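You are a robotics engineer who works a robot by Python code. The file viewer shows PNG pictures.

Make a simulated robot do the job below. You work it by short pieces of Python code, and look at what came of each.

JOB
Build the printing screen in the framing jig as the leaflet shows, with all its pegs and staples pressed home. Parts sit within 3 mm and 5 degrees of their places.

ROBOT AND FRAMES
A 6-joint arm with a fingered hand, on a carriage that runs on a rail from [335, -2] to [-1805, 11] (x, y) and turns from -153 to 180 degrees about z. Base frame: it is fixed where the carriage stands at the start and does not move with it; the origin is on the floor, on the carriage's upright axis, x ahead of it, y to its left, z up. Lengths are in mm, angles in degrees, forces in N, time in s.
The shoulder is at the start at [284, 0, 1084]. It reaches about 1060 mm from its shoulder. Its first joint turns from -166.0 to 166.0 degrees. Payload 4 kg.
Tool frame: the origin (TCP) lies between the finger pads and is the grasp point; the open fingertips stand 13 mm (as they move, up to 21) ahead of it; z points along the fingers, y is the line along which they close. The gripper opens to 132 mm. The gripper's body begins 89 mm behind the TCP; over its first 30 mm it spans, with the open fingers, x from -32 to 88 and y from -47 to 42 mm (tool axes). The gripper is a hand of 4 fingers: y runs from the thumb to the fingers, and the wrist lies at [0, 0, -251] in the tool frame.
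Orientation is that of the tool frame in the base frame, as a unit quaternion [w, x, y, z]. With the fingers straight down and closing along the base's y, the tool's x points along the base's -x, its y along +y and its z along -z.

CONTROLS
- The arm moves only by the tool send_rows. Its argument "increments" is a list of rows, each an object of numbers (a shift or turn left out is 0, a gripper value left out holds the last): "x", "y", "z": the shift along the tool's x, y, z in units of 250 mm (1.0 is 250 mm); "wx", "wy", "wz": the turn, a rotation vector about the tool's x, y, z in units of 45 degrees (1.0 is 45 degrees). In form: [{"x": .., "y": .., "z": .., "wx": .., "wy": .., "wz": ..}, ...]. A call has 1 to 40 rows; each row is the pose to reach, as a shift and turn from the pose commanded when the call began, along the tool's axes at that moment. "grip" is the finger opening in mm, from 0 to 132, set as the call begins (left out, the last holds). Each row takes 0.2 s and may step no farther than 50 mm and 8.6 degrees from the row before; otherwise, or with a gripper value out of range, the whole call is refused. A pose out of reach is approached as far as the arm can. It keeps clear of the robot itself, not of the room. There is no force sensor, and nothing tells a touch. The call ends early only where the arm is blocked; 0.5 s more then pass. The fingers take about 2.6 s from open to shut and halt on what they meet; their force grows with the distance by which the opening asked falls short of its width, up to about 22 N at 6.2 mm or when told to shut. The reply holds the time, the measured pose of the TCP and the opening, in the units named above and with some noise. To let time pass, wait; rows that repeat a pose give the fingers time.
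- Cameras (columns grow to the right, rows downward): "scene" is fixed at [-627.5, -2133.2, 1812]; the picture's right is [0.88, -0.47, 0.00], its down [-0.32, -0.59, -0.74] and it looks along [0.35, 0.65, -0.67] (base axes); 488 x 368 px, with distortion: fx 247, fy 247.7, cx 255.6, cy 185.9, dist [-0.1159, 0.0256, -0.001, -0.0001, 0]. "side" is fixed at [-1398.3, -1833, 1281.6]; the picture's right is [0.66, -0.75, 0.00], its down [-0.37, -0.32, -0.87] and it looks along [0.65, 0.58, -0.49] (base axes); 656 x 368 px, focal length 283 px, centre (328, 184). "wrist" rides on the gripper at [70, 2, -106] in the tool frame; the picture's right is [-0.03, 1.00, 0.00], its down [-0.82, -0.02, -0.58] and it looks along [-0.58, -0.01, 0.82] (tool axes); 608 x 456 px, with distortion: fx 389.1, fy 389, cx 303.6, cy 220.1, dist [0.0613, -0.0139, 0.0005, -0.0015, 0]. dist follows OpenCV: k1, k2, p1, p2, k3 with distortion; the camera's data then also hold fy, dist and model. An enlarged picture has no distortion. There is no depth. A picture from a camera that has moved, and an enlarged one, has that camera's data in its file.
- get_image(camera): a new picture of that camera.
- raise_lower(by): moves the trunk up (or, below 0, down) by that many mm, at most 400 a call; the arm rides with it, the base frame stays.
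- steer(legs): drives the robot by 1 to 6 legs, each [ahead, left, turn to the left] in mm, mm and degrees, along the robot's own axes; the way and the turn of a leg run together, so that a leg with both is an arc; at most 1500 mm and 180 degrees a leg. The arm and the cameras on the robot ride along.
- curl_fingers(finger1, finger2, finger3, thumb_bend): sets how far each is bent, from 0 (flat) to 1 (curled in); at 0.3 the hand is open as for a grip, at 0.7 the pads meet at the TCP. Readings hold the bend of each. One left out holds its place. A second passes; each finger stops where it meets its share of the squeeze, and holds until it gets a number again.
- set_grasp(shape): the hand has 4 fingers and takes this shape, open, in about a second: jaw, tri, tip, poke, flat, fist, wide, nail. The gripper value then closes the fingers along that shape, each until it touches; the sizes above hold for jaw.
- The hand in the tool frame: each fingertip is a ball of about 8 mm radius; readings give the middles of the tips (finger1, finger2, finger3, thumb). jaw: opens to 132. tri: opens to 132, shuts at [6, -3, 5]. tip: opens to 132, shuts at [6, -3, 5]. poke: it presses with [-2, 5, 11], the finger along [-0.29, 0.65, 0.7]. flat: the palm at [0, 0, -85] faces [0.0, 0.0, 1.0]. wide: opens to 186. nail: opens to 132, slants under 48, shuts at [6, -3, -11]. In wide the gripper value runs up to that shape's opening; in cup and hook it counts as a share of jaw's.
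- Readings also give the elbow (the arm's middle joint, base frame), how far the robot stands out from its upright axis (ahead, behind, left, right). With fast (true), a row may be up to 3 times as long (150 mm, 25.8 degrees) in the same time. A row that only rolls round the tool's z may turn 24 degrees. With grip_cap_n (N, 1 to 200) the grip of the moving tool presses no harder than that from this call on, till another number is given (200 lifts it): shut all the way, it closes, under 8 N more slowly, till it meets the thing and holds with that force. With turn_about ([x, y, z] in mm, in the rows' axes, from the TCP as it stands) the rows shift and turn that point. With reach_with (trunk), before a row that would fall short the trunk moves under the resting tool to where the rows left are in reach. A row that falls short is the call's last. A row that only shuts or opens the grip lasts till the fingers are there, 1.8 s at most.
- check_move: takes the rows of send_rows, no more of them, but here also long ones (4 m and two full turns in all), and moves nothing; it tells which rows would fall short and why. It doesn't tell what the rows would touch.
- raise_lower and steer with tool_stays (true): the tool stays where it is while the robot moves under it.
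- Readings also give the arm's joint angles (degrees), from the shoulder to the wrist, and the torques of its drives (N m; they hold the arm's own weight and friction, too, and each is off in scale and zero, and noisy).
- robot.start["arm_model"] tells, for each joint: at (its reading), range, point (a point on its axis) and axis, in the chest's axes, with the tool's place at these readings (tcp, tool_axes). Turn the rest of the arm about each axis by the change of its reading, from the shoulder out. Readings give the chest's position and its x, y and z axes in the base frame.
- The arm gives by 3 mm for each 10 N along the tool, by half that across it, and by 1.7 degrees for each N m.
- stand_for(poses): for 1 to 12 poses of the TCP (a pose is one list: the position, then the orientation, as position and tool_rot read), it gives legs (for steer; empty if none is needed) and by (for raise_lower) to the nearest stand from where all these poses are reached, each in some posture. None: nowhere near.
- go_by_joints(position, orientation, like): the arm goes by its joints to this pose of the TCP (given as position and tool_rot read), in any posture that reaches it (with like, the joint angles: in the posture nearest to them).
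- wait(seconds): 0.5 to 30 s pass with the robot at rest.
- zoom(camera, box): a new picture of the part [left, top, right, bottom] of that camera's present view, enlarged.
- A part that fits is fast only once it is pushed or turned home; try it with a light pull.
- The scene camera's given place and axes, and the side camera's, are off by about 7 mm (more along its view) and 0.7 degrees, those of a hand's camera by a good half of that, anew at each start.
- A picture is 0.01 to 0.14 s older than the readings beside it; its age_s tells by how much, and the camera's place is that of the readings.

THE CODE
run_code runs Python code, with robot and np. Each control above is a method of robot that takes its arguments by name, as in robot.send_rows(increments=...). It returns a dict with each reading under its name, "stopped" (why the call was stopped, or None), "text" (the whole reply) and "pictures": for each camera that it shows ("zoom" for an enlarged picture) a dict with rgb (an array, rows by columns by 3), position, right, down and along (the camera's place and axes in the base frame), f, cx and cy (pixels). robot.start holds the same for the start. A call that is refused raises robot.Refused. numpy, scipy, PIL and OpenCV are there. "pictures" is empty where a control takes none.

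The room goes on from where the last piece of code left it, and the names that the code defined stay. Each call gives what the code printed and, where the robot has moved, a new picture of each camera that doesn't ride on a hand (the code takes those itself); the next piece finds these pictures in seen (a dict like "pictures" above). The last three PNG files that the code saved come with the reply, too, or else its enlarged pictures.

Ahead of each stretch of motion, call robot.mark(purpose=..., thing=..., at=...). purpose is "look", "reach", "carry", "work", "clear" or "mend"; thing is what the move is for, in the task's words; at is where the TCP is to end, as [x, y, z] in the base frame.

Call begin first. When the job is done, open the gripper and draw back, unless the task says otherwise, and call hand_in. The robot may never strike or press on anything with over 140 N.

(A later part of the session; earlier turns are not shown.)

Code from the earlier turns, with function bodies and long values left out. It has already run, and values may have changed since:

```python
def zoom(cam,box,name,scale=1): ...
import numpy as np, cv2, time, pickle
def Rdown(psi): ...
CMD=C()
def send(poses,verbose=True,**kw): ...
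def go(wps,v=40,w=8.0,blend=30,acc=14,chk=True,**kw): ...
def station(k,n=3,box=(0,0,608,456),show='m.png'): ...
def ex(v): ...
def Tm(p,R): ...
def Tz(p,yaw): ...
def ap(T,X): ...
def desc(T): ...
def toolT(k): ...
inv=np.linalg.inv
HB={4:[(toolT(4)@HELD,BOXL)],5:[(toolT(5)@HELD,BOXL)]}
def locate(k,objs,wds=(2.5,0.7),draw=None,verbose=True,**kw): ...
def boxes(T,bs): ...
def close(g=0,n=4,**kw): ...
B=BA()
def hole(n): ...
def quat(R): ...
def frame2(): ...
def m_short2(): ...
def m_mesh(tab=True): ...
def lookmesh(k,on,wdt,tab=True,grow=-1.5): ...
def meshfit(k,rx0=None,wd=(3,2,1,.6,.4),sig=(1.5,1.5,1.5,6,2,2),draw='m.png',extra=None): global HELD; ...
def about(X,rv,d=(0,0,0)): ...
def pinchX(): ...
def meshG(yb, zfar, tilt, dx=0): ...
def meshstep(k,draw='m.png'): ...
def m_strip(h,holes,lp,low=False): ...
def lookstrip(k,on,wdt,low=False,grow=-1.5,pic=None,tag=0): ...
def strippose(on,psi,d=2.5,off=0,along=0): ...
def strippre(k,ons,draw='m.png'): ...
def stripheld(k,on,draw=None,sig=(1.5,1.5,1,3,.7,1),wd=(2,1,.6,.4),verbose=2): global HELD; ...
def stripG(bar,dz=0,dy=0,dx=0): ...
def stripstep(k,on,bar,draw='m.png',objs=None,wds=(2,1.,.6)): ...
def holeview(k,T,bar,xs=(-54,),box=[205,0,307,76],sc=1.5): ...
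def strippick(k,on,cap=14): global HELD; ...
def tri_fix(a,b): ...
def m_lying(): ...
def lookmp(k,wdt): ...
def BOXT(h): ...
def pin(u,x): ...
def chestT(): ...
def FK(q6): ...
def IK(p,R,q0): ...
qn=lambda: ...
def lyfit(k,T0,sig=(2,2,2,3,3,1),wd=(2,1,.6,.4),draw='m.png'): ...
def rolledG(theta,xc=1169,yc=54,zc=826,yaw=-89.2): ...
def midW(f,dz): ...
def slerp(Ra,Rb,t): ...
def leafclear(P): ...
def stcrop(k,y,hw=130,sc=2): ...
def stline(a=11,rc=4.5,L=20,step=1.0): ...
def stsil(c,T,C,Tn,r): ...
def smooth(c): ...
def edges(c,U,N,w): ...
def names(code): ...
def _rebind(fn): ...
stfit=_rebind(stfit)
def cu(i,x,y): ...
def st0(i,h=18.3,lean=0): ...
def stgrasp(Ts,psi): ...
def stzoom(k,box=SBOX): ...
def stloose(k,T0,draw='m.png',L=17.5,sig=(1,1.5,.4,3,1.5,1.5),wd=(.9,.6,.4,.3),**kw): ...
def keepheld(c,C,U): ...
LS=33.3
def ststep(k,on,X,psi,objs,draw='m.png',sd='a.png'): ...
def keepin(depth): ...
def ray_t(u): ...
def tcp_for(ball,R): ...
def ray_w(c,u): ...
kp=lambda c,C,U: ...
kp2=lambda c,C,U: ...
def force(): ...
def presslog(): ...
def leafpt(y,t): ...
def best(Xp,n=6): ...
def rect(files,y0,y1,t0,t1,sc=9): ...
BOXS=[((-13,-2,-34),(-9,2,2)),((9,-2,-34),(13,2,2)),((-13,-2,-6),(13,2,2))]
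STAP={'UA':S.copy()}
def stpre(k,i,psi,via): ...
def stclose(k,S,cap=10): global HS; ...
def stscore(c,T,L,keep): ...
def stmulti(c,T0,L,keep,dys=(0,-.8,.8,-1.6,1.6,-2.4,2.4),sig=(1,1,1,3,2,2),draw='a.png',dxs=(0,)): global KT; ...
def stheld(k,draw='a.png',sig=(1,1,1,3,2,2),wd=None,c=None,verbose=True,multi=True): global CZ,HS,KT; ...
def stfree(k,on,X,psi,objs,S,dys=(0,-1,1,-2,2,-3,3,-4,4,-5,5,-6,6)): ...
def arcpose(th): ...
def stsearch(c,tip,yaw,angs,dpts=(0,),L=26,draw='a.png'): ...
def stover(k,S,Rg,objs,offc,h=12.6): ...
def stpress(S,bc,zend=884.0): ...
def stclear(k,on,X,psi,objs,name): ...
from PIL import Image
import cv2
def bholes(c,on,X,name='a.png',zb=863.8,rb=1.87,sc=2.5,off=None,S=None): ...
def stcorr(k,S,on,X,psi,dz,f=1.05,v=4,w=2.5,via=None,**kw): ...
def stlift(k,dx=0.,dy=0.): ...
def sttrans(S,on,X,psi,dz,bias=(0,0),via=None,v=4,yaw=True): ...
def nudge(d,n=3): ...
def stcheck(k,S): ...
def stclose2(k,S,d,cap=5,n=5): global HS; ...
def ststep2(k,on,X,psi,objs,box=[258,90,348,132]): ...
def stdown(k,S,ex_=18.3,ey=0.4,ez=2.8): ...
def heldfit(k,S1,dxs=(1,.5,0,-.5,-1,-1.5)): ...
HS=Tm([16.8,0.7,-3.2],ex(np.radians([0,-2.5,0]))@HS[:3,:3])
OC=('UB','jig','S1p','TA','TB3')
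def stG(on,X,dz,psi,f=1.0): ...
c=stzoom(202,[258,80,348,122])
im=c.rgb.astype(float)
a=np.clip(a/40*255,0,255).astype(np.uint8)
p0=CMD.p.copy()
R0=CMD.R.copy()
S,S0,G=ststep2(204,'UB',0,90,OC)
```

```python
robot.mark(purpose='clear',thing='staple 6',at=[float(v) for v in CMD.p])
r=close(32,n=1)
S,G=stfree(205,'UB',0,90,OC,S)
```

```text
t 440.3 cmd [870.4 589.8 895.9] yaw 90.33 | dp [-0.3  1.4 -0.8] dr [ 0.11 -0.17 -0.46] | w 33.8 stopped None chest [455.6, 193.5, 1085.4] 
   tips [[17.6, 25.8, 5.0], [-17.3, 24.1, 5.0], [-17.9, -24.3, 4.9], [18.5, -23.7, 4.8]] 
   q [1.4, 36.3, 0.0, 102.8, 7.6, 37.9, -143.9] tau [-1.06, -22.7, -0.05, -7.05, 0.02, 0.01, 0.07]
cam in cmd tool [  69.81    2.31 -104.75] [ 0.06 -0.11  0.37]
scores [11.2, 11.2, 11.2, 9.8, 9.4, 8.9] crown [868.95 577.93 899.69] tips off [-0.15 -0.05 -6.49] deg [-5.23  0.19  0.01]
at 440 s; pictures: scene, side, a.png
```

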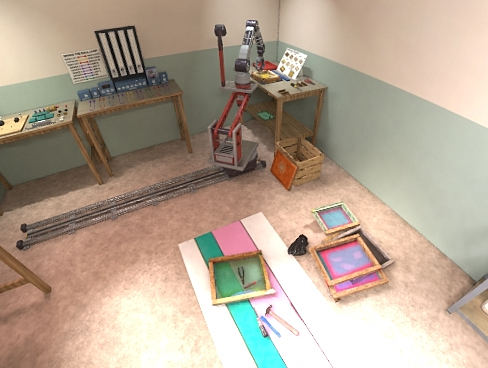

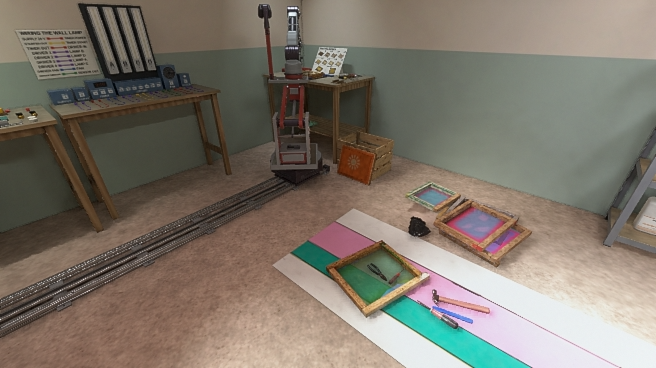

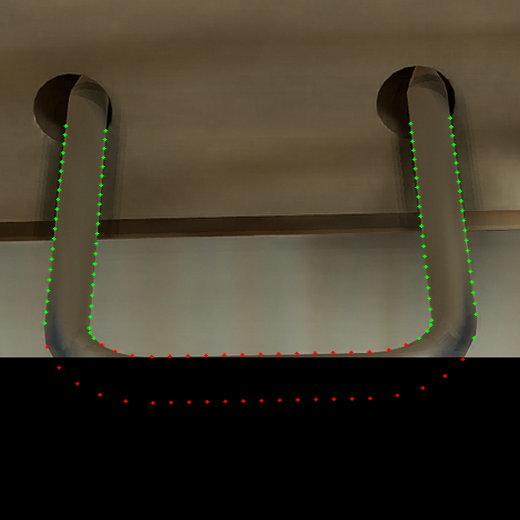

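```python
c=stzoom(205,[236,100,364,196]);S,sh=stfit([(c,None)],S,L=26,sig=(1,1,1,2,2,2),wd=(.8,.5,.4,.3),draw='m.png',verbose=False);print(desc(S),ap(S,[0,0,-LS]).round(2))
robot.mark(purpose='reach',thing='staple 6',at=[869.5,597.,918.])
Sx=S.copy();Sx[1,3]+=1.6
bc=stover(206,Sx,Rdown(89.5),OC,np.array([-0.3,0.7,0.]),h=13.2)
print('balls-crown',(ap(toolT(206),[18.15,0.2,5.3])-S[:3,3]).round(2))
pz=zoom('wrist',[226,70,374,181],'a.png',scale=1)
```

```text
p [868.96 577.98 899.68] rpy [-5.4   0.13 -0.49] [868.86 574.85 866.52]
t 443.3 cmd [869.9 596.9 918.1] yaw 89.50 | dp [ 0.2  1.2 -0.1] dr [-0.   -0.16 -0.15] | w 0.1 stopped None chest [455.6, 193.5, 1085.4] 
   tips [[18.0, 5.6, 4.3], [-18.2, 3.2, 5.1], [-18.1, -6.2, 4.6], [17.4, -6.3, 5.7]] 
   q [-1.2, 36.0, 0.0, 98.4, -0.2, 45.4, -134.8] tau [-0.71, -23.37, 0.12, -7.26, -0.07, 0.1, 0.09]
cam in cmd tool [  70.7     2.5  -105.02] [0.06 0.04 0.16]
balls [869.3  579.43 912.55] minus crown [ 0.34 -0.15 12.88]
balls-crown [ 0.33  1.2  12.88]
at 443 s; pictures: scene, side, m.png, a.png
```

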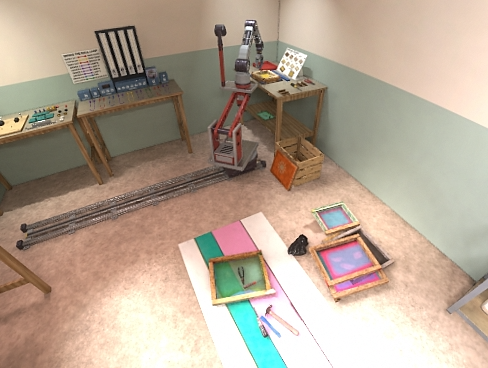

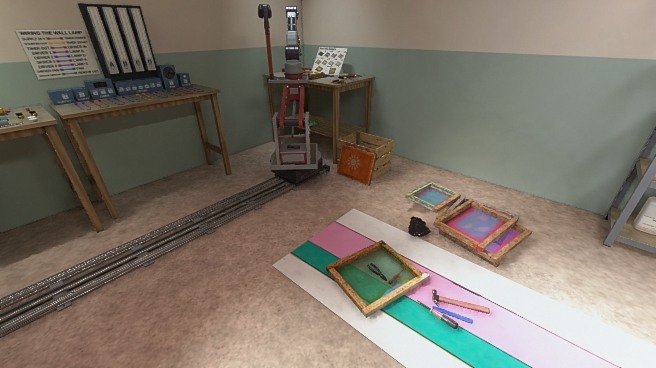

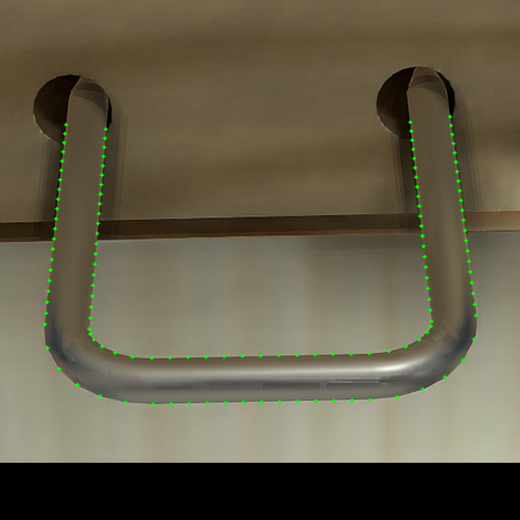

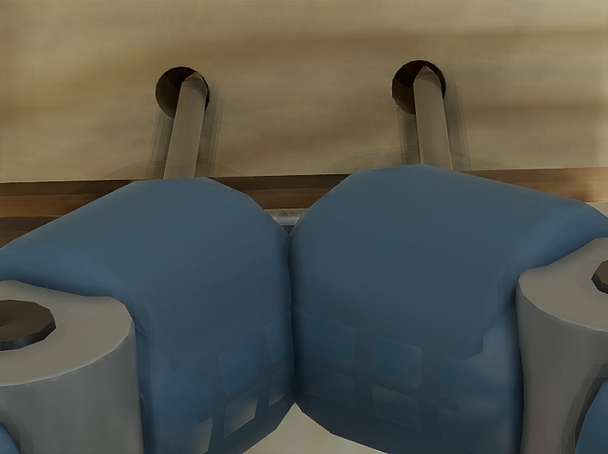

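```python
robot.mark(purpose='work',thing='staple 6',at=[869.5,593.,896.])
p0=CMD.p.copy();R0=CMD.R.copy()
r=send([(p0+[-0.1,0.2,-1.8],R0),(p0+[-0.2,0.3,-3.8],R0),(p0+[-0.3,-0.4,-5.4],R0),(p0+[-0.3,-1.2,-7.0],R0),(p0+[-0.3,-1.8,-8.6],R0)]);presslog()
k=207;s=station(k,show=None);B.add_station(k,s);HB[k]=boxes(S,BOXS)
locate(k,OC,wds=(2,1,.5),draw=None,verbose=False)
print(ap(toolT(k),[18.15,0.2,5.3]).round(2))
pz=zoom('wrist',[226,70,374,181],'a.png',scale=1.5)
```

```text
t 444.6 cmd [869.6 595.1 909.5] yaw 89.50 | dp [1.1 0.7 0.9] dr [-0.   -0.16 -0.15] | w 0.1 stopped None chest [455.6, 193.4, 1085.5] 
   tips [[18.0, 5.6, 4.3], [-18.2, 3.2, 5.1], [-18.1, -6.2, 4.6], [18.1, -4.8, 4.0]] 
   q [-1.1, 36.5, 0.0, 98.7, -0.3, 44.6, -134.9] tau [-0.75, -21.34, 0.0, -6.34, -0.03, 0.07, 0.03]
   cmd 909.5 read 910.4 tau -21.3
cam in cmd tool [  69.89    1.41 -108.42] [ 0.2  -0.05  0.09]
[869.72 577.83 906.63]
at 445 s; pictures: scene, side, a.png
```

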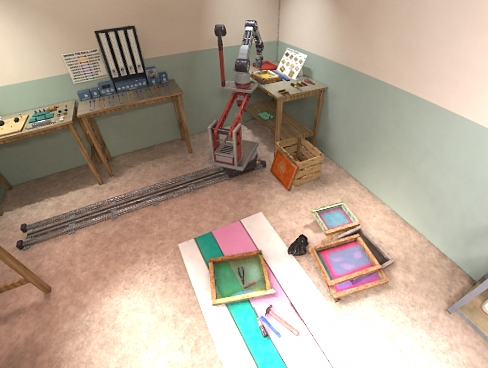

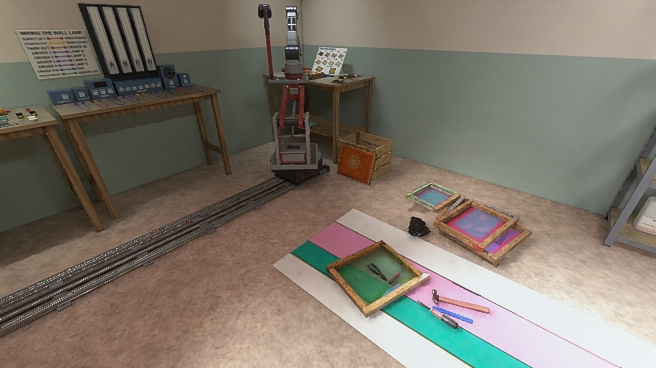

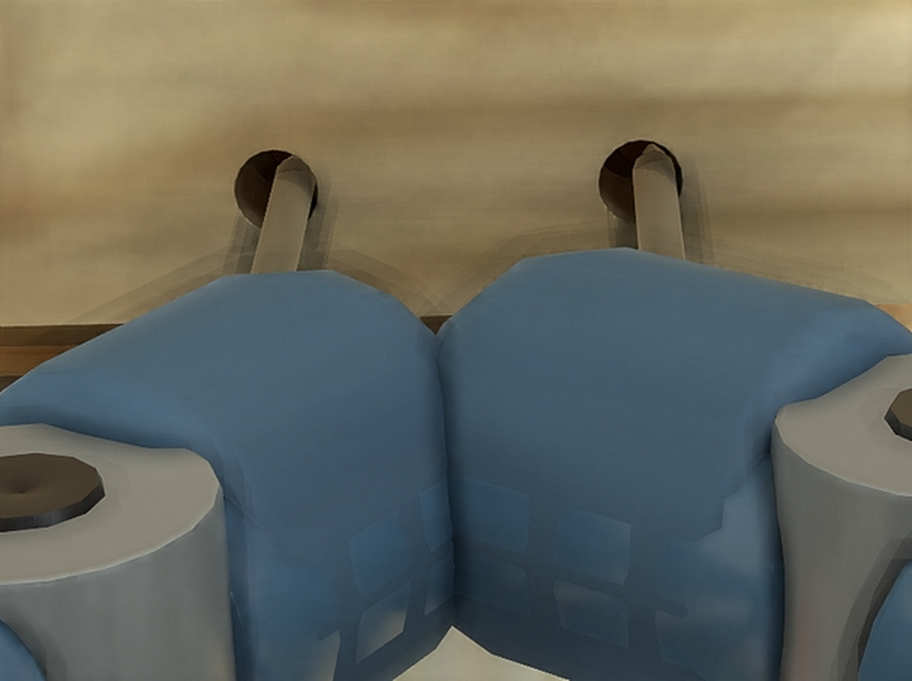

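```python
c=stzoom(207,[250,82,350,122])
g=c.rgb.astype(int);mk=((g[...,2]-g[...,0])>12);mk=cv2.dilate(mk.astype(np.uint8),np.ones((15,15),np.uint8))>0
O=Tz([0,0,-LS],0);out=[]
for ang in (0,2,4,6,8):
    T0=Tz([868.87,574.9,865.9],-0.5)@Tm(np.zeros(3),ex([-np.radians(ang),0,0]))@inv(O)
    T,sh=stfit([(c,mk)],T0,L=28,sig=(1,.7,.3,5,2,2),wd=(.6,.4,.3),verbose=False,draw='a.png' if ang==4 else None)
    print(ang,desc(T),ap(T,[0,0,-LS]).round(2))
```

```text
0 p [869.33 576.23 899.18] rpy [-2.38  0.94  1.61] [868.82 574.83 865.91]
2 p [869.3  576.34 899.18] rpy [-2.47  0.88  0.9 ] [868.81 574.89 865.91]
4 p [869.3  576.53 899.18] rpy [-2.81  0.92  0.32] [868.78 574.89 865.93]
6 p [869.28 576.64 899.21] rpy [-2.99  0.88 -0.2 ] [868.76 574.9  865.96]
8 p [869.31 576.84 899.22] rpy [-3.39  0.97 -0.69] [868.73 574.88 865.98]
at 445 s; pictures: a.png
```

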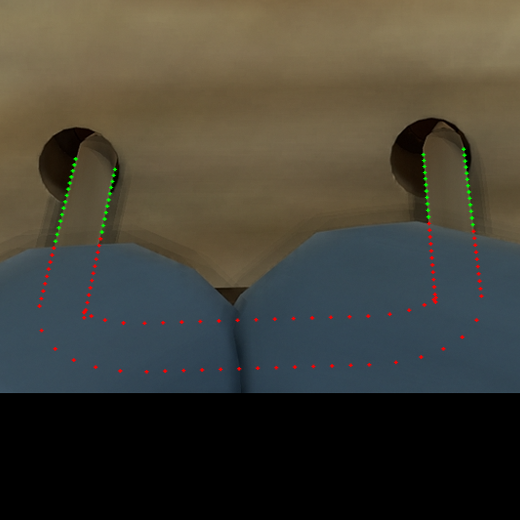

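```python
p0=CMD.p.copy();R0=CMD.R.copy()
r=send([(p0+[-0.2,-0.9,-1.0],R0),(p0+[-0.5,-1.6,-2.6],R0),(p0+[-0.5,-2.0,-4.8],R0),(p0+[-0.5,-2.2,-7.0],R0)]);presslog()
k=208;s=station(k,show=None);B.add_station(k,s);HB[k]=boxes(S,BOXS)
locate(k,OC,wds=(2,1,.5),draw=None,verbose=False)
print(ap(toolT(k),[18.15,0.2,5.3]).round(2))
pz=zoom('wrist',[226,70,374,181],'a.png',scale=1.5)
```

```text
t 445.9 cmd [869.1 592.9 902.5] yaw 89.50 | dp [1.6 2.  3.3] dr [-0.16 -0.32 -0.15] | w 0.1 stopped None chest [455.5, 193.4, 1085.5] 
   tips [[18.0, 5.6, 4.3], [-18.2, 3.2, 5.1], [-18.1, -6.2, 4.6], [18.1, -4.8, 4.0]] 
   q [-1.1, 37.0, 0.0, 99.1, -0.4, 43.8, -134.8] tau [-0.71, -21.33, 0.0, -5.54, 0.02, -0.01, 0.05]
   cmd 902.5 read 905.8 tau -21.3
cam in cmd tool [  68.38    0.02 -108.82] [0.22 0.11 0.01]
[869.58 576.41 899.95]
at 446 s; pictures: scene, side, a.png
```

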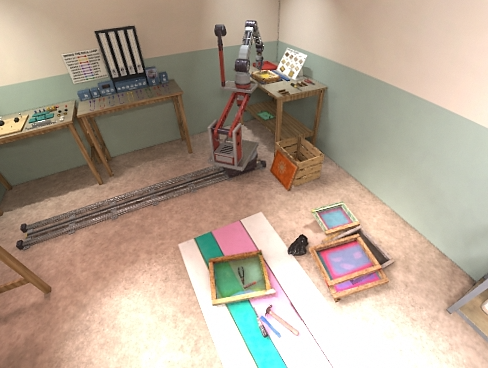

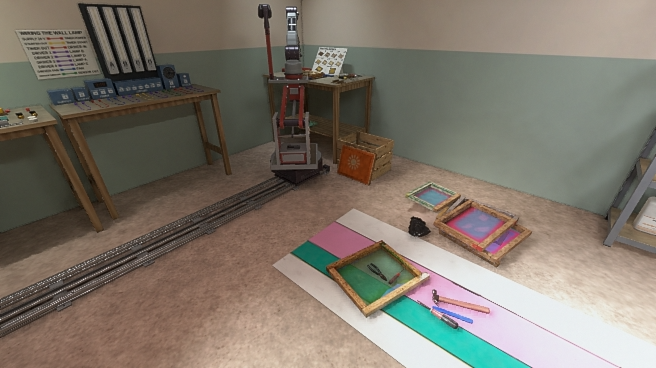

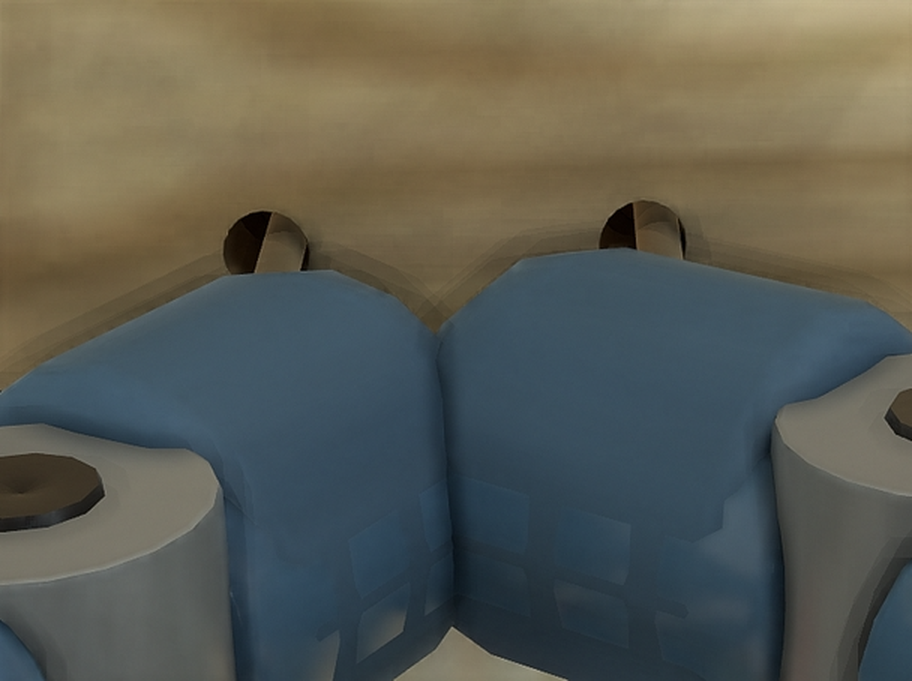

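```python
p1=CMD.p+[-0.4,-1.2,0]
r=go([(np.r_[p1[:2],900.5],CMD.R),(np.r_[p1[:2],883.5],CMD.R)],v=3.5,w=3,acc=3,blend=1);presslog()
```

```text
t 447.5 cmd [868.7 591.7 883.5] yaw 89.50 | dp [ 1.   2.6 12. ] dr [-0.41 -0.57 -0.07] | w 0.1 stopped None chest [454.2, 192.8, 1085.3] 
   tips [[18.0, 5.6, 4.3], [-18.2, 3.2, 5.1], [-18.1, -6.2, 4.6], [17.6, -3.7, 4.6]] 
   q [-1.3, 37.8, 0.0, 99.3, -1.1, 42.8, -134.1] tau [1.13, -7.04, 0.07, 0.88, -0.21, -0.08, 0.02]
   cmd 883.5 read 895.5 tau -7.0
at 448 s; pictures: scene, side
```

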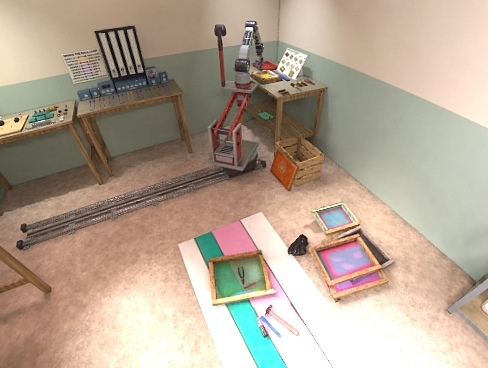

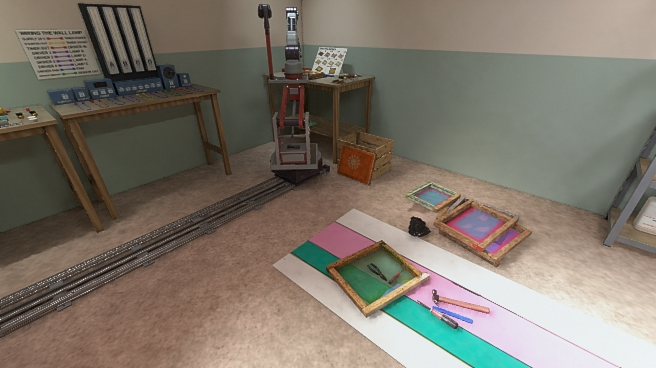

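```python
robot.mark(purpose='clear',thing='staple 6',at=[868.7,597.7,910.])
S=stclear(209,'UB',0,90,OC,'s6')
for n,T in STAP.items(): print(n,desc(T))
```

```text
t 449.5 cmd [868.8 597.7 910. ] yaw 89.50 | dp [-0.8  0.8 -0.3] dr [-0.   -0.16 -0.15] | w 35.0 stopped None chest [455.3, 192.2, 1084.7] 
   tips [[18.0, 25.3, 5.0], [-18.2, 25.4, 4.7], [-18.0, -25.2, 4.4], [17.9, -24.4, 4.9]] 
   q [-1.4, 36.6, 0.0, 98.8, -0.2, 44.4, -134.6] tau [-0.73, -23.29, 0.14, -6.99, 0.0, 0.04, 0.04]
cam in cmd tool [  69.89    1.56 -105.9 ] [ 0.19 -0.12  0.15]
mount [1.86 2.38 1.98] [ 0.8  -0.19 -0.08]
209 -rep [-0.95  0.01  0.04] [-0.02  0.03 -0.01] -read [ 0.27 -0.83  0.17]  tool-cmd [-0.5  -0.01 -0.13] [ 0.1  -0.16 -0.17]
('UB', 209, 0) [(9, -0.2), (11, -0.4), (29, -0.1), (47, 0.1), (12, -0.1), (12, -0.0)]
('jig', 209, 0) [(14, 0.0), (16, -0.2), (14, 0.6)]
('S1p', 209, 0) [(27, -0.3), (8, -0.8), (8, 1.5)]
('TA', 209, 0) [(3, 0.6), (8, 0.4)]
('TB3', 209, 0) [(5, -0.6), (7, -0.0)]
scores [np.float64(11.2), np.float64(11.1), np.float64(10.5), np.float64(9.4), np.float64(8.2)]
s6 p [869.25 574.11 887.22] rpy [ 5.47 -2.5  -1.67]
UA p [868.26 304.33 884.5 ] rpy [ 0.63  0.25 -0.46]
TB- p [973.66 374.03 884.62] rpy [ 0.11  0.08 89.71]
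s3 p [762.44 375.2  884.26] rpy [ 0.58  0.17 89.65]
s4 p [763.04 506.25 884.6 ] rpy [ 0.08  0.07 89.78]
s5 p [974.32 503.65 884.65] rpy [-0.24  0.15 89.71]
s6 p [869.25 574.11 887.22] rpy [ 5.47 -2.5  -1.67]
at 449 s; pictures: scene, side, a.png
```

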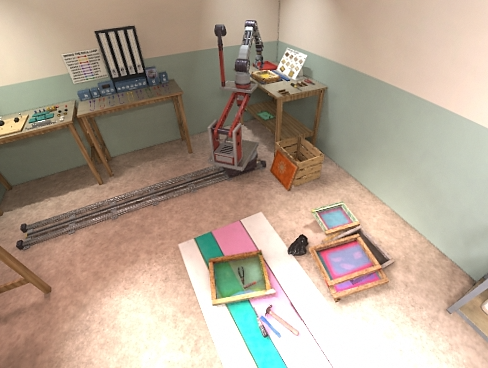

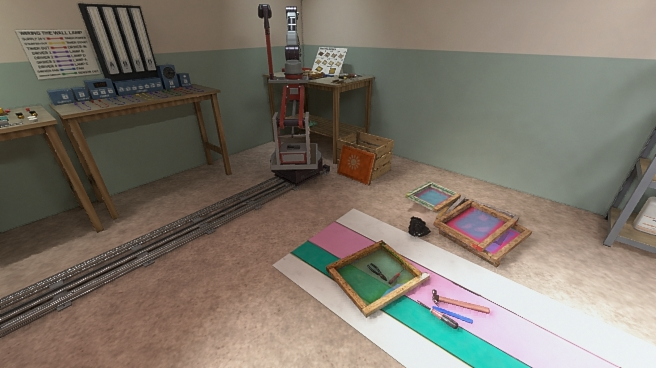

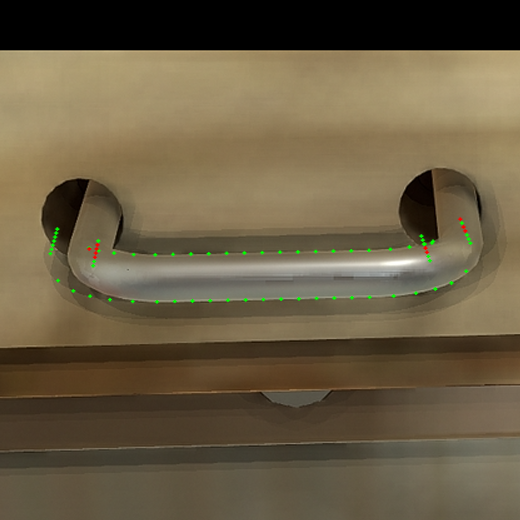

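```python
c=stzoom(209,[236,70,364,166]);res=[]
for dx in (-1.6,-1.2,-.8):
  for dy in (-.5,0,.5):
    for z in (884.5,886):
      T0=Tz([869.75+dx,574.95+dy,z],-0.5);T,sh=stfit([(c,None)],T0,L=12,sig=(1,1,2,2,2,2),wd=(.5,.4,.3),verbose=False);res.append((stscore(c,T,12,None),T))
res.sort(key=lambda a:-a[0]);S,sh=stfit([(c,None)],res[0][1],L=12,sig=(1,1,2,2,2,2),wd=(.4,.3),draw='a.png');print([round(float(a[0]),1) for a in res][:8]);STAP['s6']=S
```

```text
p [868.77 574.93 884.8 ] rpy [ 0.19  0.17 -0.52] shape [11.    5.    1.27] n 71 med 0.027 sd [0.04 0.06 0.18 0.36 0.27 0.09]
[13.4, 13.4, 13.4, 13.4, 13.4, 13.4, 13.4, 13.4]
at 449 s; pictures: a.png
```

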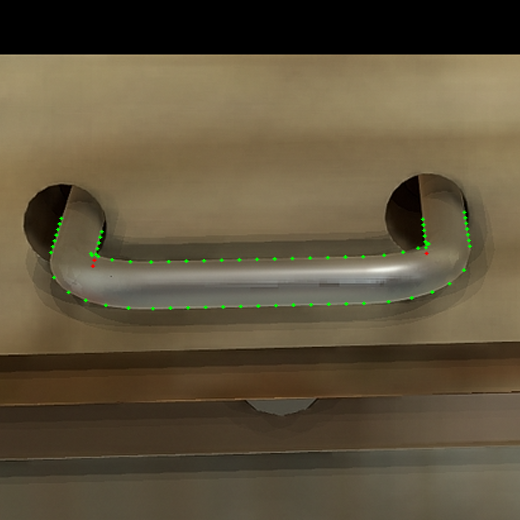

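```python
pe=np.array([755.,440.,1040.]);robot.mark(purpose='clear',thing='printing screen',at=[float(v) for v in pe])
p0=CMD.p.copy();R0=CMD.R.copy();Re=Rdown(0)
r=go([(p0+[-2,-3,45],slerp(R0,Re,0.08)),(pe,Re)],v=35,w=8,blend=25,acc=12,grip=120)
k=210;s=station(k,show='a.png');B.add_station(k,s)
```

```text
t 452.9 cmd [ 755.  440. 1040.] yaw -0.00 | dp [-1.2 -0.4  0.3] dr [ 0.11 -0.34  0.11] | w 118.4 stopped None chest [455.4, 192.2, 1084.7] 
   tips [[17.3, 67.8, 4.8], [-18.6, 67.5, 4.8], [-18.2, -66.5, 5.1], [18.1, -67.8, 4.9]] 
   q [3.4, 4.5, 0.0, 125.8, -0.1, 49.3, -50.2] tau [-1.27, -10.65, -0.06, -7.85, -0.07, 0.21, 0.02]
cam in cmd tool [  71.3    1.5 -105.4] [-0.2  -0.32 -0.01]
at 453 s; pictures: scene, side, a.png
```

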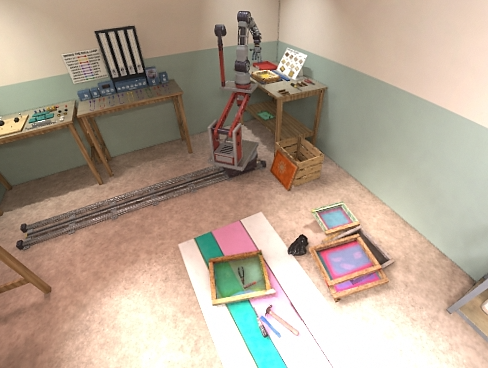

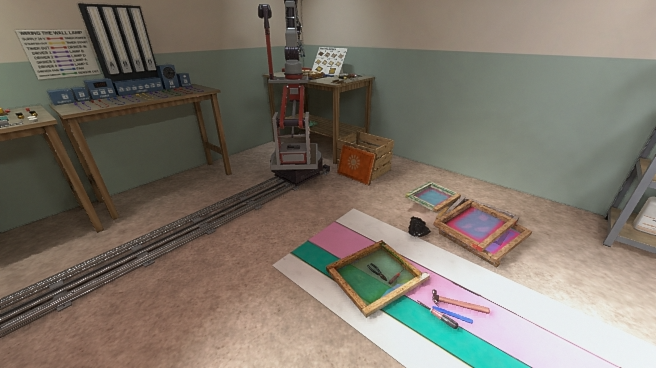

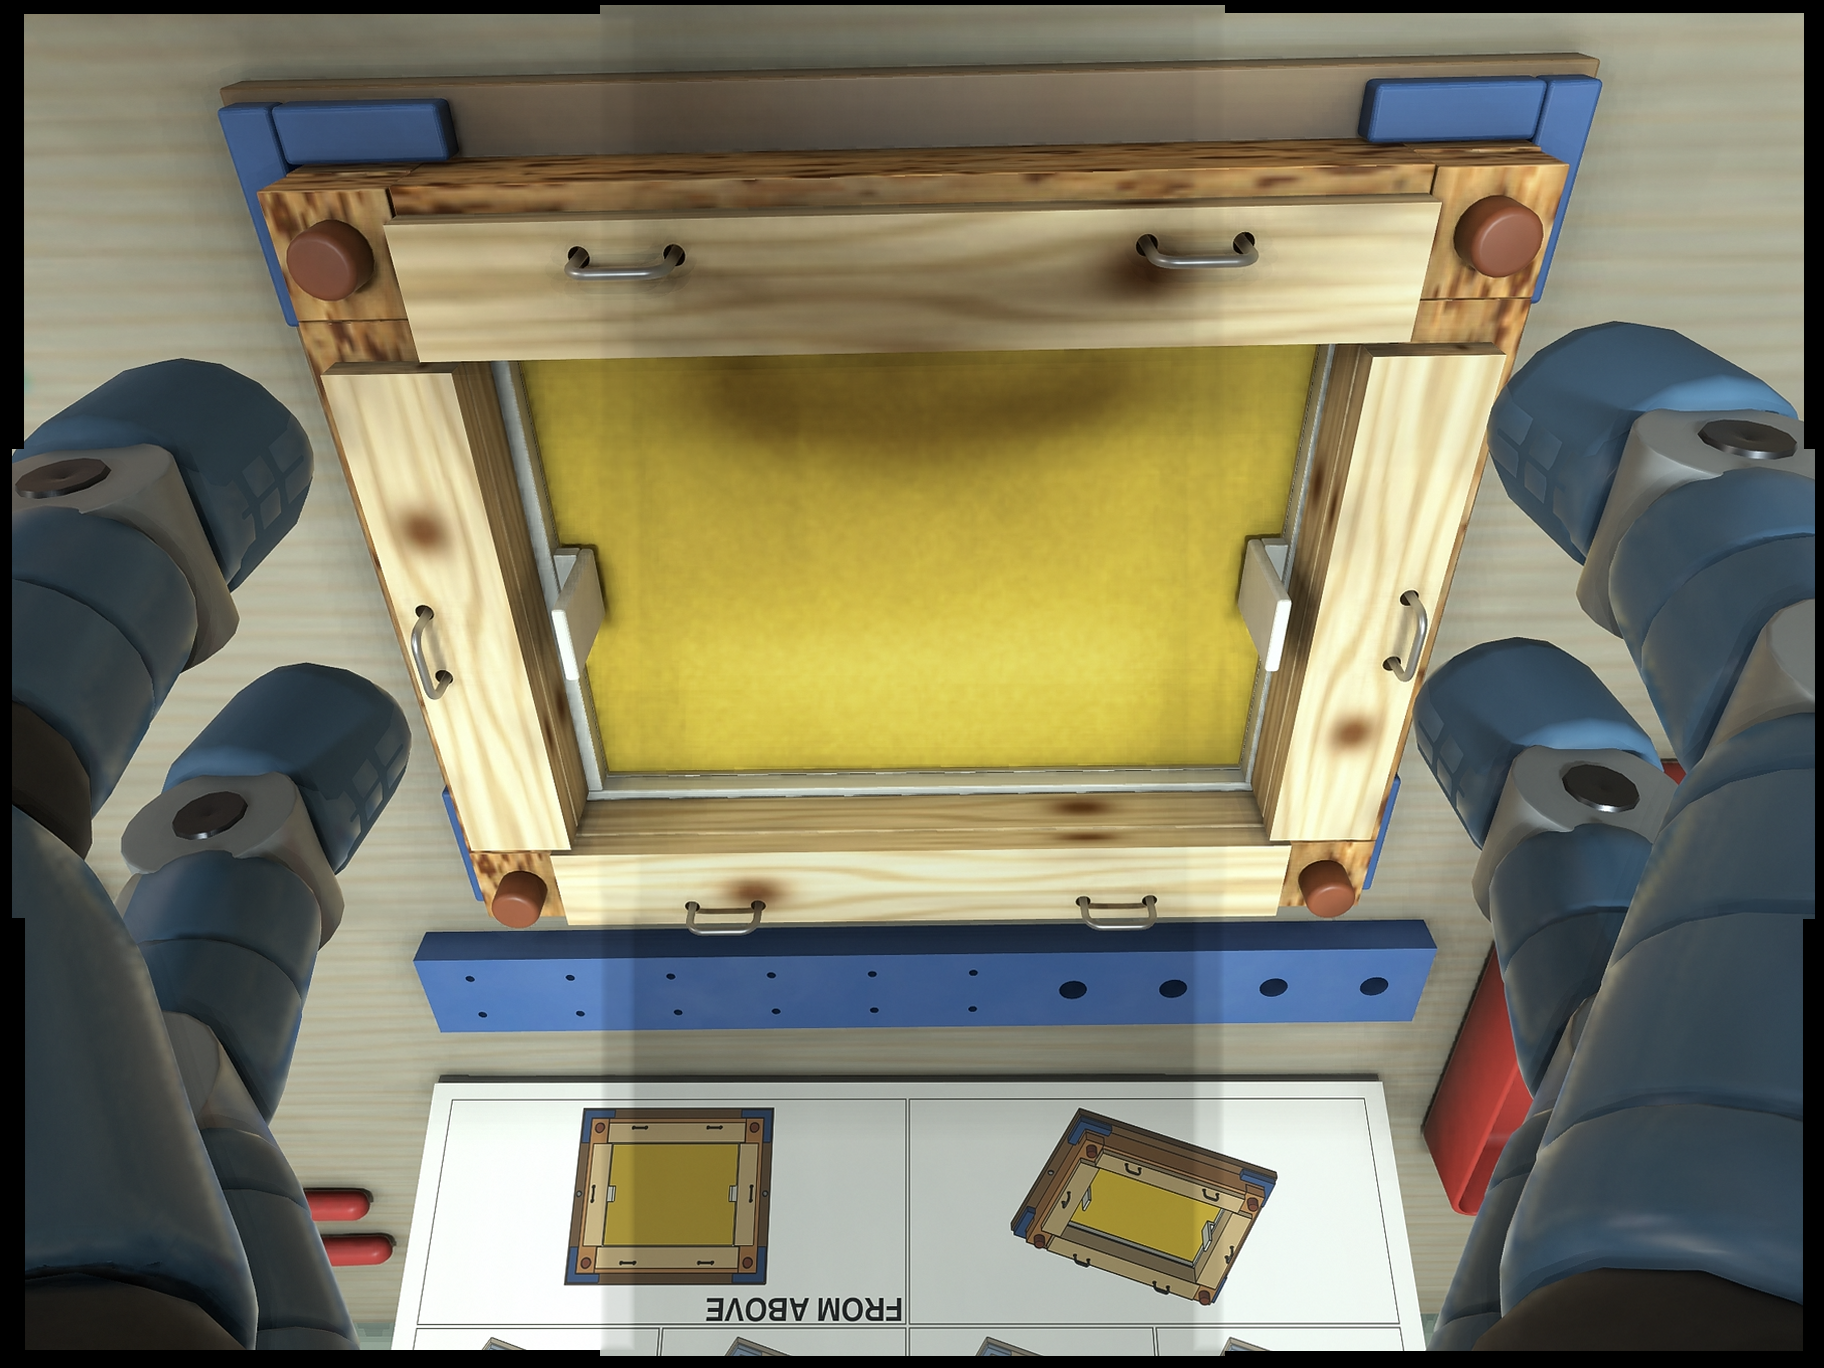

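```python
k=210
ALL=('jig','holder','L1p','L2p','S1p','S2q','TA','TB3','UA2','UB')
locate(k,ALL,wds=(3,1.5,.7),draw='a.png')
J=B.obj['jig']['T'];print('jig',desc(J))
for n in ALL[2:]: print(n,desc(inv(J)@B.obj[n]['T']))
# staples refit from this view
cam=B.C(k)
for n,T in STAP.items():
    r0=robot.get_image(camera='wrist')['pictures']['wrist']
    q=(np.array([r0['right'],r0['down'],r0['along']])@(T[:3,3]-np.array(r0['position'])));u=r0['f']*q[0]/q[2]+r0['cx'];v=r0['f']*q[1]/q[2]+r0['cy']
    c=stzoom(k,[int(u-48),int(v-36),int(u+48),int(v+36)])
    T2,sh=stfit([(c,None)],T,L=10,sig=(1,1,1,1,1,1),wd=(.9,.6,.4),verbose=False)
    print(n,'was',T[:3,3].round(2),'now',T2[:3,3].round(2),'in jig',ap(inv(J),T2[:3,3]).round(1))
pz=zoom('scene',[240,40,330,108],'m.png',scale=1.6)
```

```text
mount [1.86 2.39 1.98] [ 0.8  -0.19 -0.08]
210 -rep [ 0.03 -0.25  0.59] [-0.    0.01  0.03] -read [ 0.21  0.56 -0.13]  tool-cmd [-0.99  0.16  0.17] [ 0.2  -0.31  0.03]
('jig', 210, 0) [(14, -0.0), (16, -0.2), (16, -0.0), (16, 0.2), (4, -0.0), (16, -0.2), (16, 0.2), (4, 0.6), (9, -0.8)]
('holder', 210, 0) [(24, -0.1), (24, -0.1), (24, -0.1), (24, -0.1), (132, 0.1), (132, -0.0), (13, 0.0), (13, -0.2)]
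('L1p', 210, 0) []
('L2p', 210, 0) [(79, 0.1), (2, 0.2), (2, -0.3)]
('S1p', 210, 0) [(15, 0.1), (2, -0.3), (9, 0.1), (8, -0.1), (8, 0.4)]
('S2q', 210, 0) [(21, -0.1), (9, 0.3), (2, 0.1), (8, -0.2), (8, 0.9)]
('TA', 210, 0) [(24, 0.1), (24, 0.2), (23, 0.1), (24, 0.1), (71, -0.0), (71, -0.1), (12, 0.0), (12, 0.3)]
('TB3', 210, 0) [(23, 0.0), (24, 0.1), (24, 0.1), (23, 0.1), (71, -0.1), (71, 0.3), (12, 0.0), (12, 0.0)]
('UA2', 210, 0) [(24, 0.1), (4, 0.0), (20, -0.0), (47, 0.1), (9, -0.3), (12, 0.1)]
('UB', 210, 0) [(23, -0.0), (15, -0.1), (47, 0.0), (12, -0.2), (7, -0.2)]
jig p [868.12 439.4  834.01] rpy [-0.01  0.   -0.36]
L1p p [105.72   0.09  29.85] rpy [-0.   -0.02 90.04]
L2p p [-105.38    0.71   29.73] rpy [  0.    -0.   -89.94]
S1p p [  0.14 135.55  29.89] rpy [ -0.01   0.01 179.9 ]
S2q p [   0.46 -134.94   29.64] rpy [ 0.01  0.   -0.1 ]
TA p [-106.12    0.58   39.15] rpy [  0.01   0.01 -89.89]
TB3 p [106.6   -0.08  39.09] rpy [-0.01 -0.01 90.05]
UA2 p [   0.46 -135.71   38.93] rpy [ 0.02  0.   -0.11]
UB p [  0.8  135.6   39.03] rpy [ -0.01   0.01 179.88]
UA was [868.26 304.33 884.5 ] now [868.54 304.27 884.2 ] in jig [   1.3 -135.1   50.2]
TB- was [973.66 374.03 884.62] now [973.83 373.95 884.55] in jig [106.1 -64.8  50.5]
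s3 was [762.44 375.2  884.26] now [762.24 375.45 885.43] in jig [-105.5  -64.6   51.4]
s4 was [763.04 506.25 884.6 ] now [762.9  506.17 885.26] in jig [-105.6   66.1   51.3]
s5 was [974.32 503.65 884.65] now [974.98 503.76 884.28] in jig [106.4  65.   50.3]
s6 was [868.77 574.93 884.8 ] now [868.95 575.12 884.48] in jig [ -0.  135.7  50.5]
at 453 s; pictures: a.png, m.png
```

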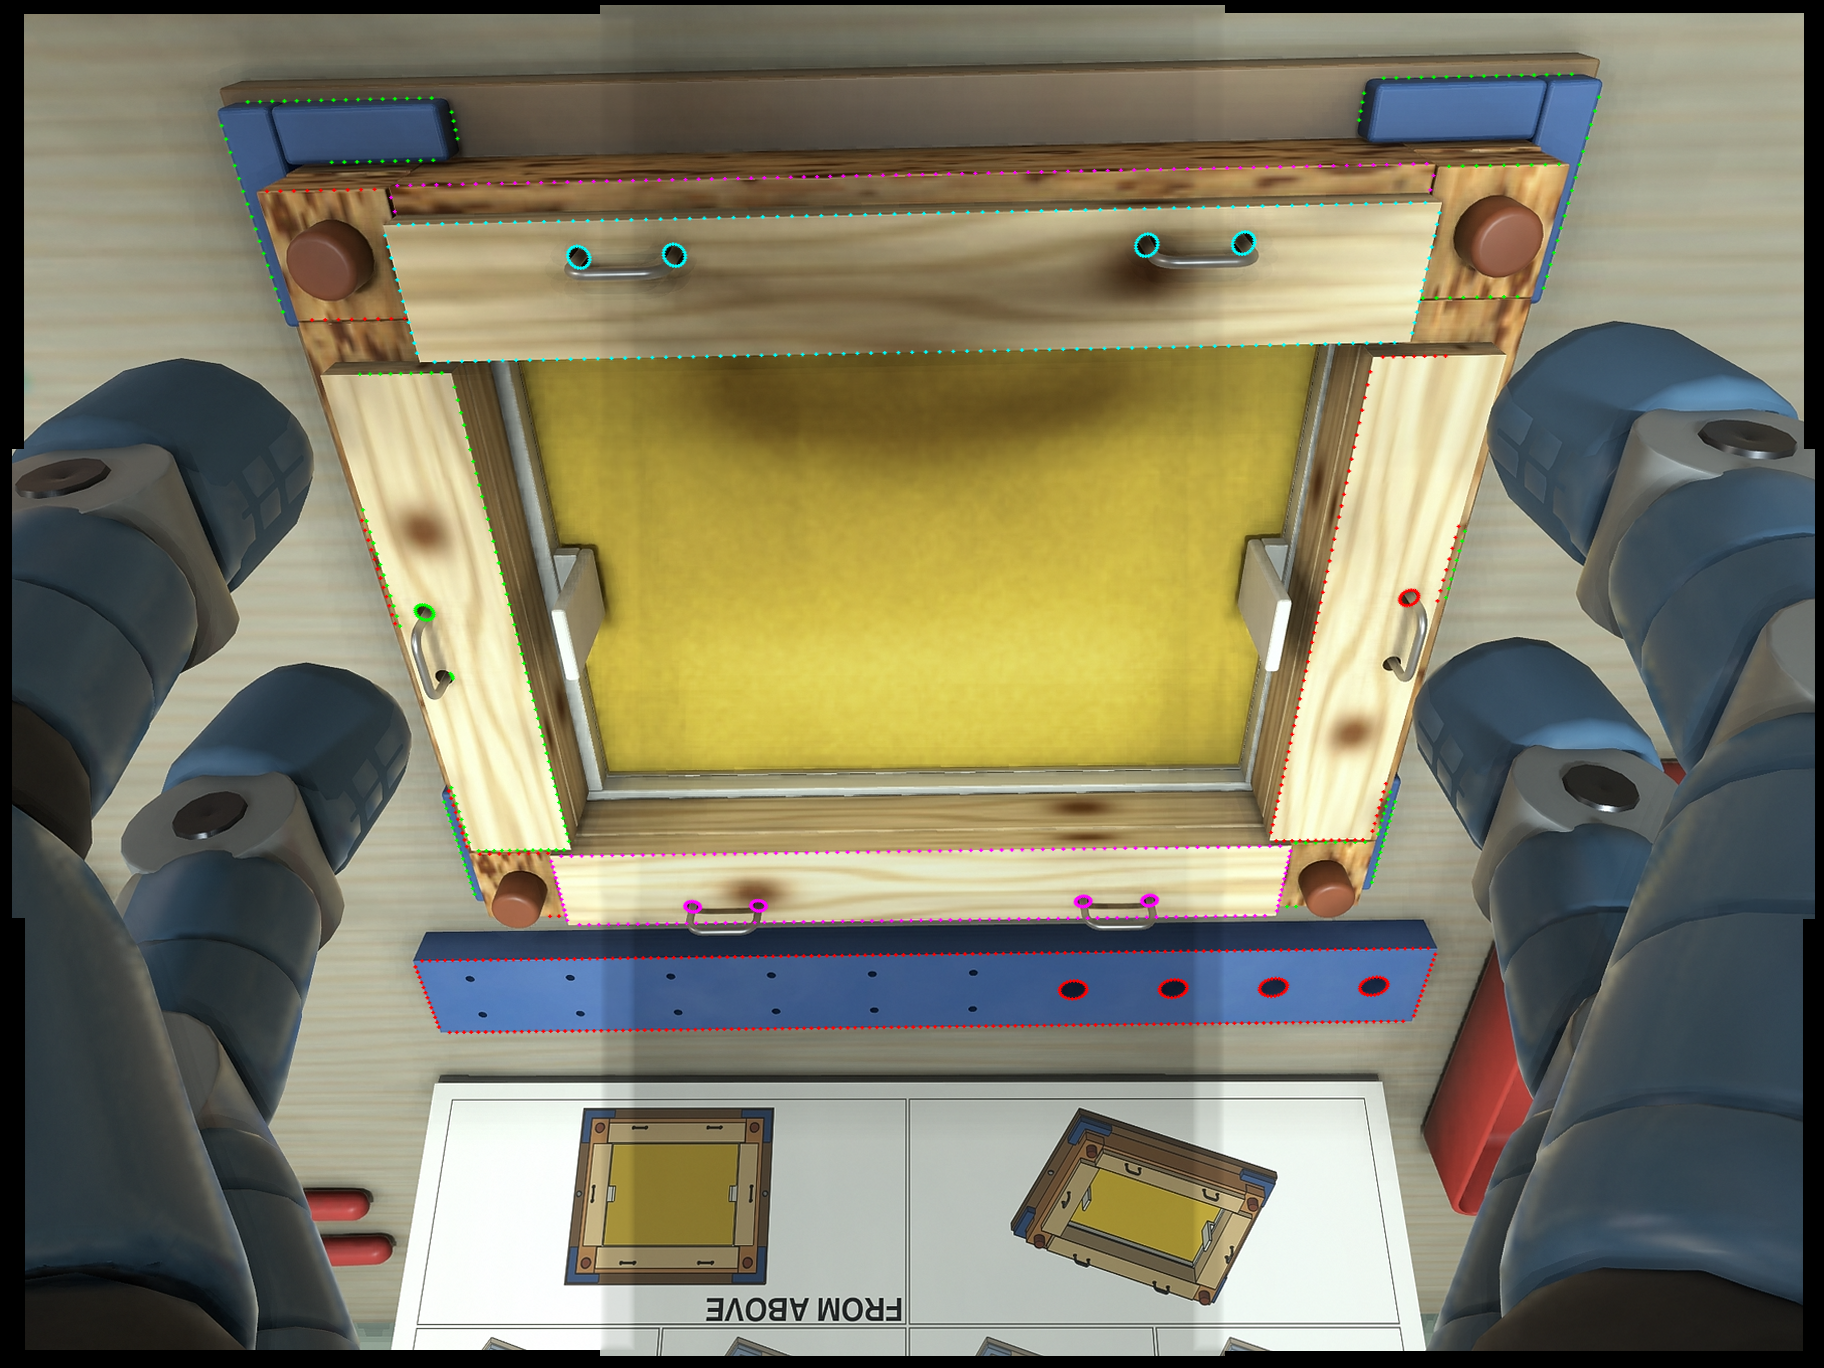

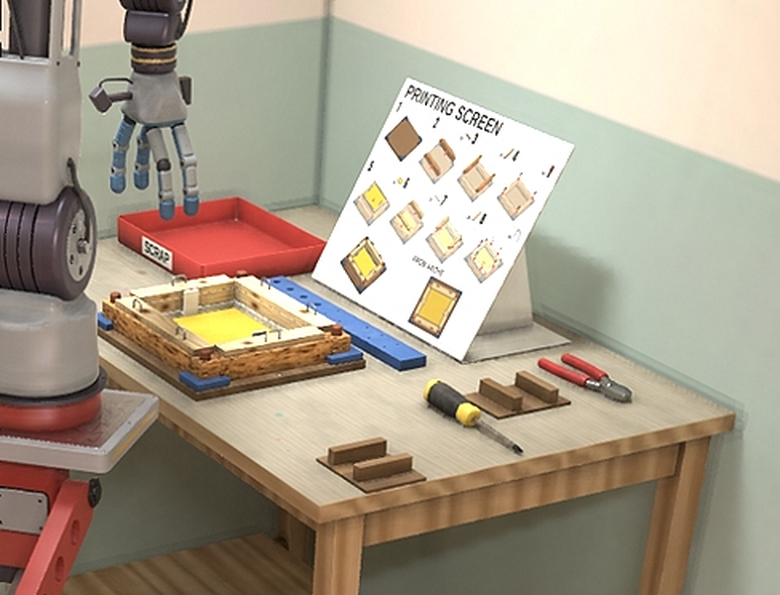

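```python
a=robot.start['pictures']['scene']['rgb'];b=robot.get_image(camera='scene')['pictures']['scene']['rgb']
cr=lambda im:cv2.resize(im[40:125,240:335],None,fx=8,fy=8,interpolation=cv2.INTER_CUBIC)
Image.fromarray(np.concatenate([cr(a),cr(b)],1)).save('a.png')
r=robot.get_image(camera='wrist')
pz=zoom('wrist',[60,30,160,120],'m.png',scale=1.2)
pz=zoom('wrist',[320,350,440,440],'b.png',scale=1.6)
```

```text
at 453 s; pictures: a.png, m.png, b.png
```

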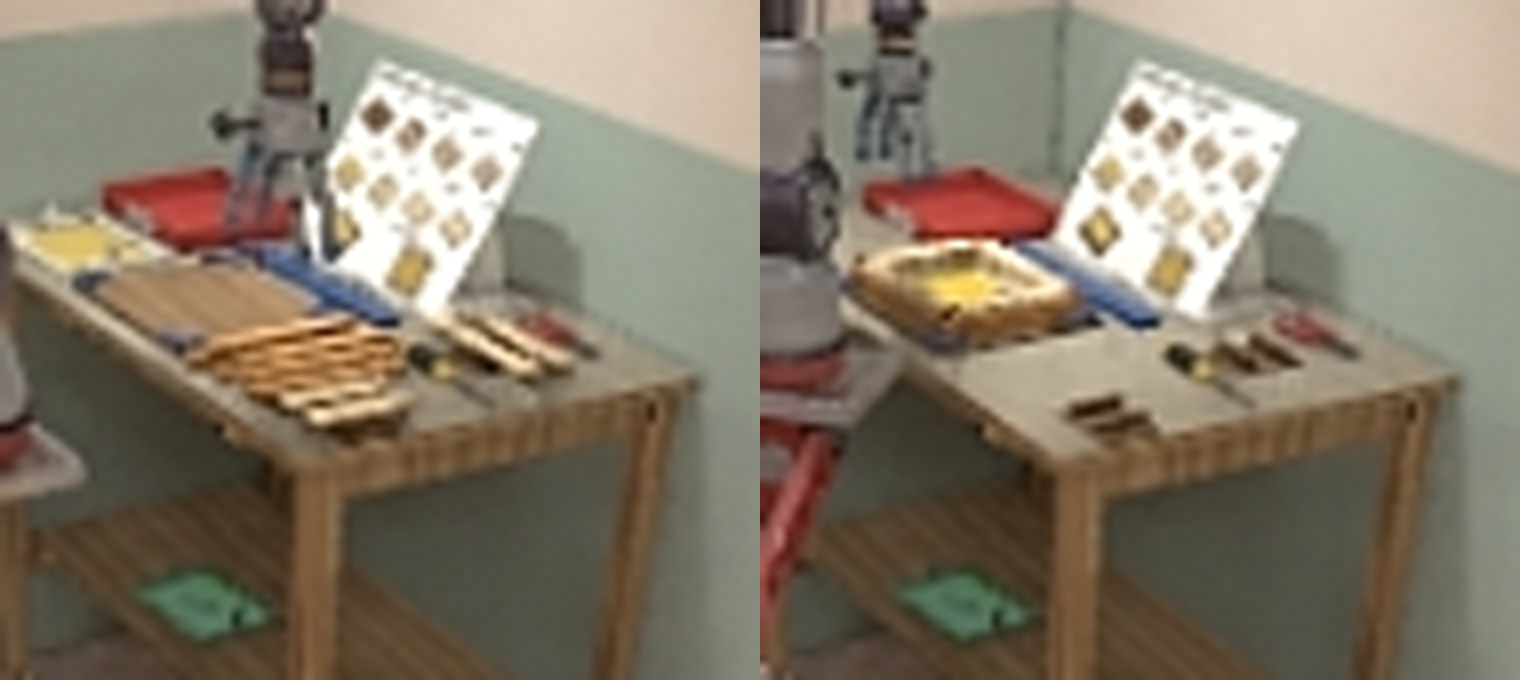

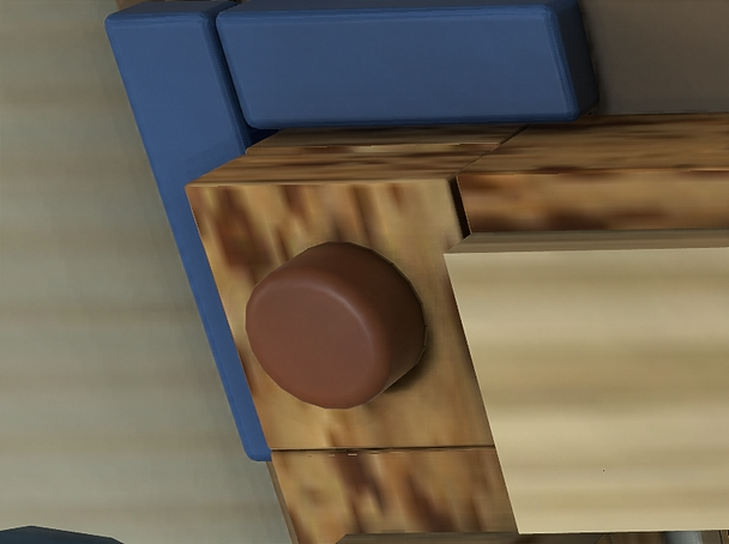

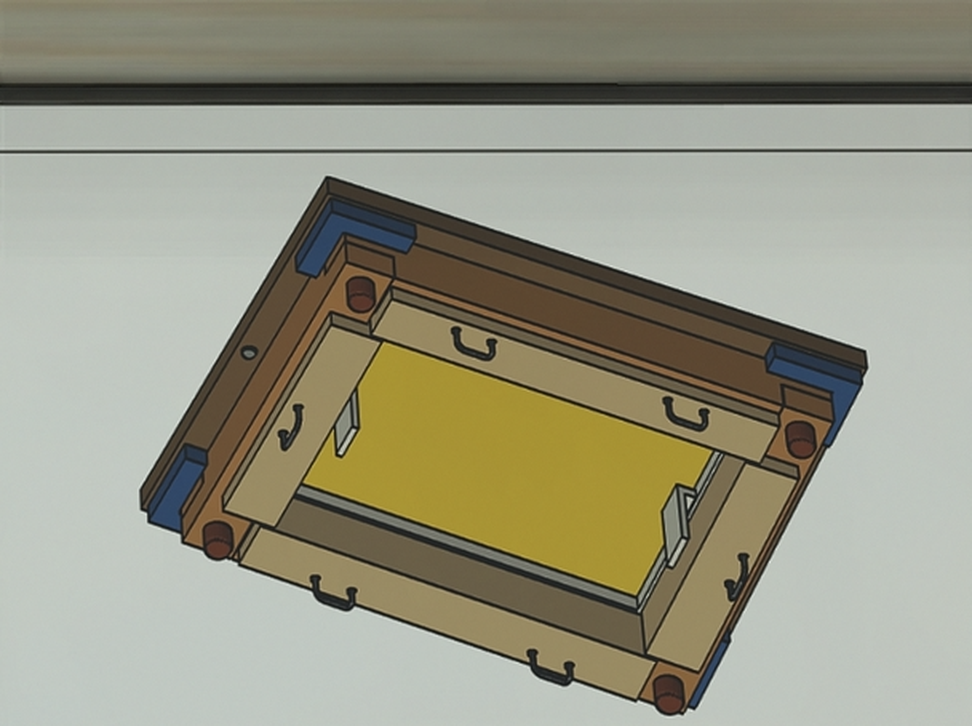

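Request:
hand_in()

```text
Handed in.
```

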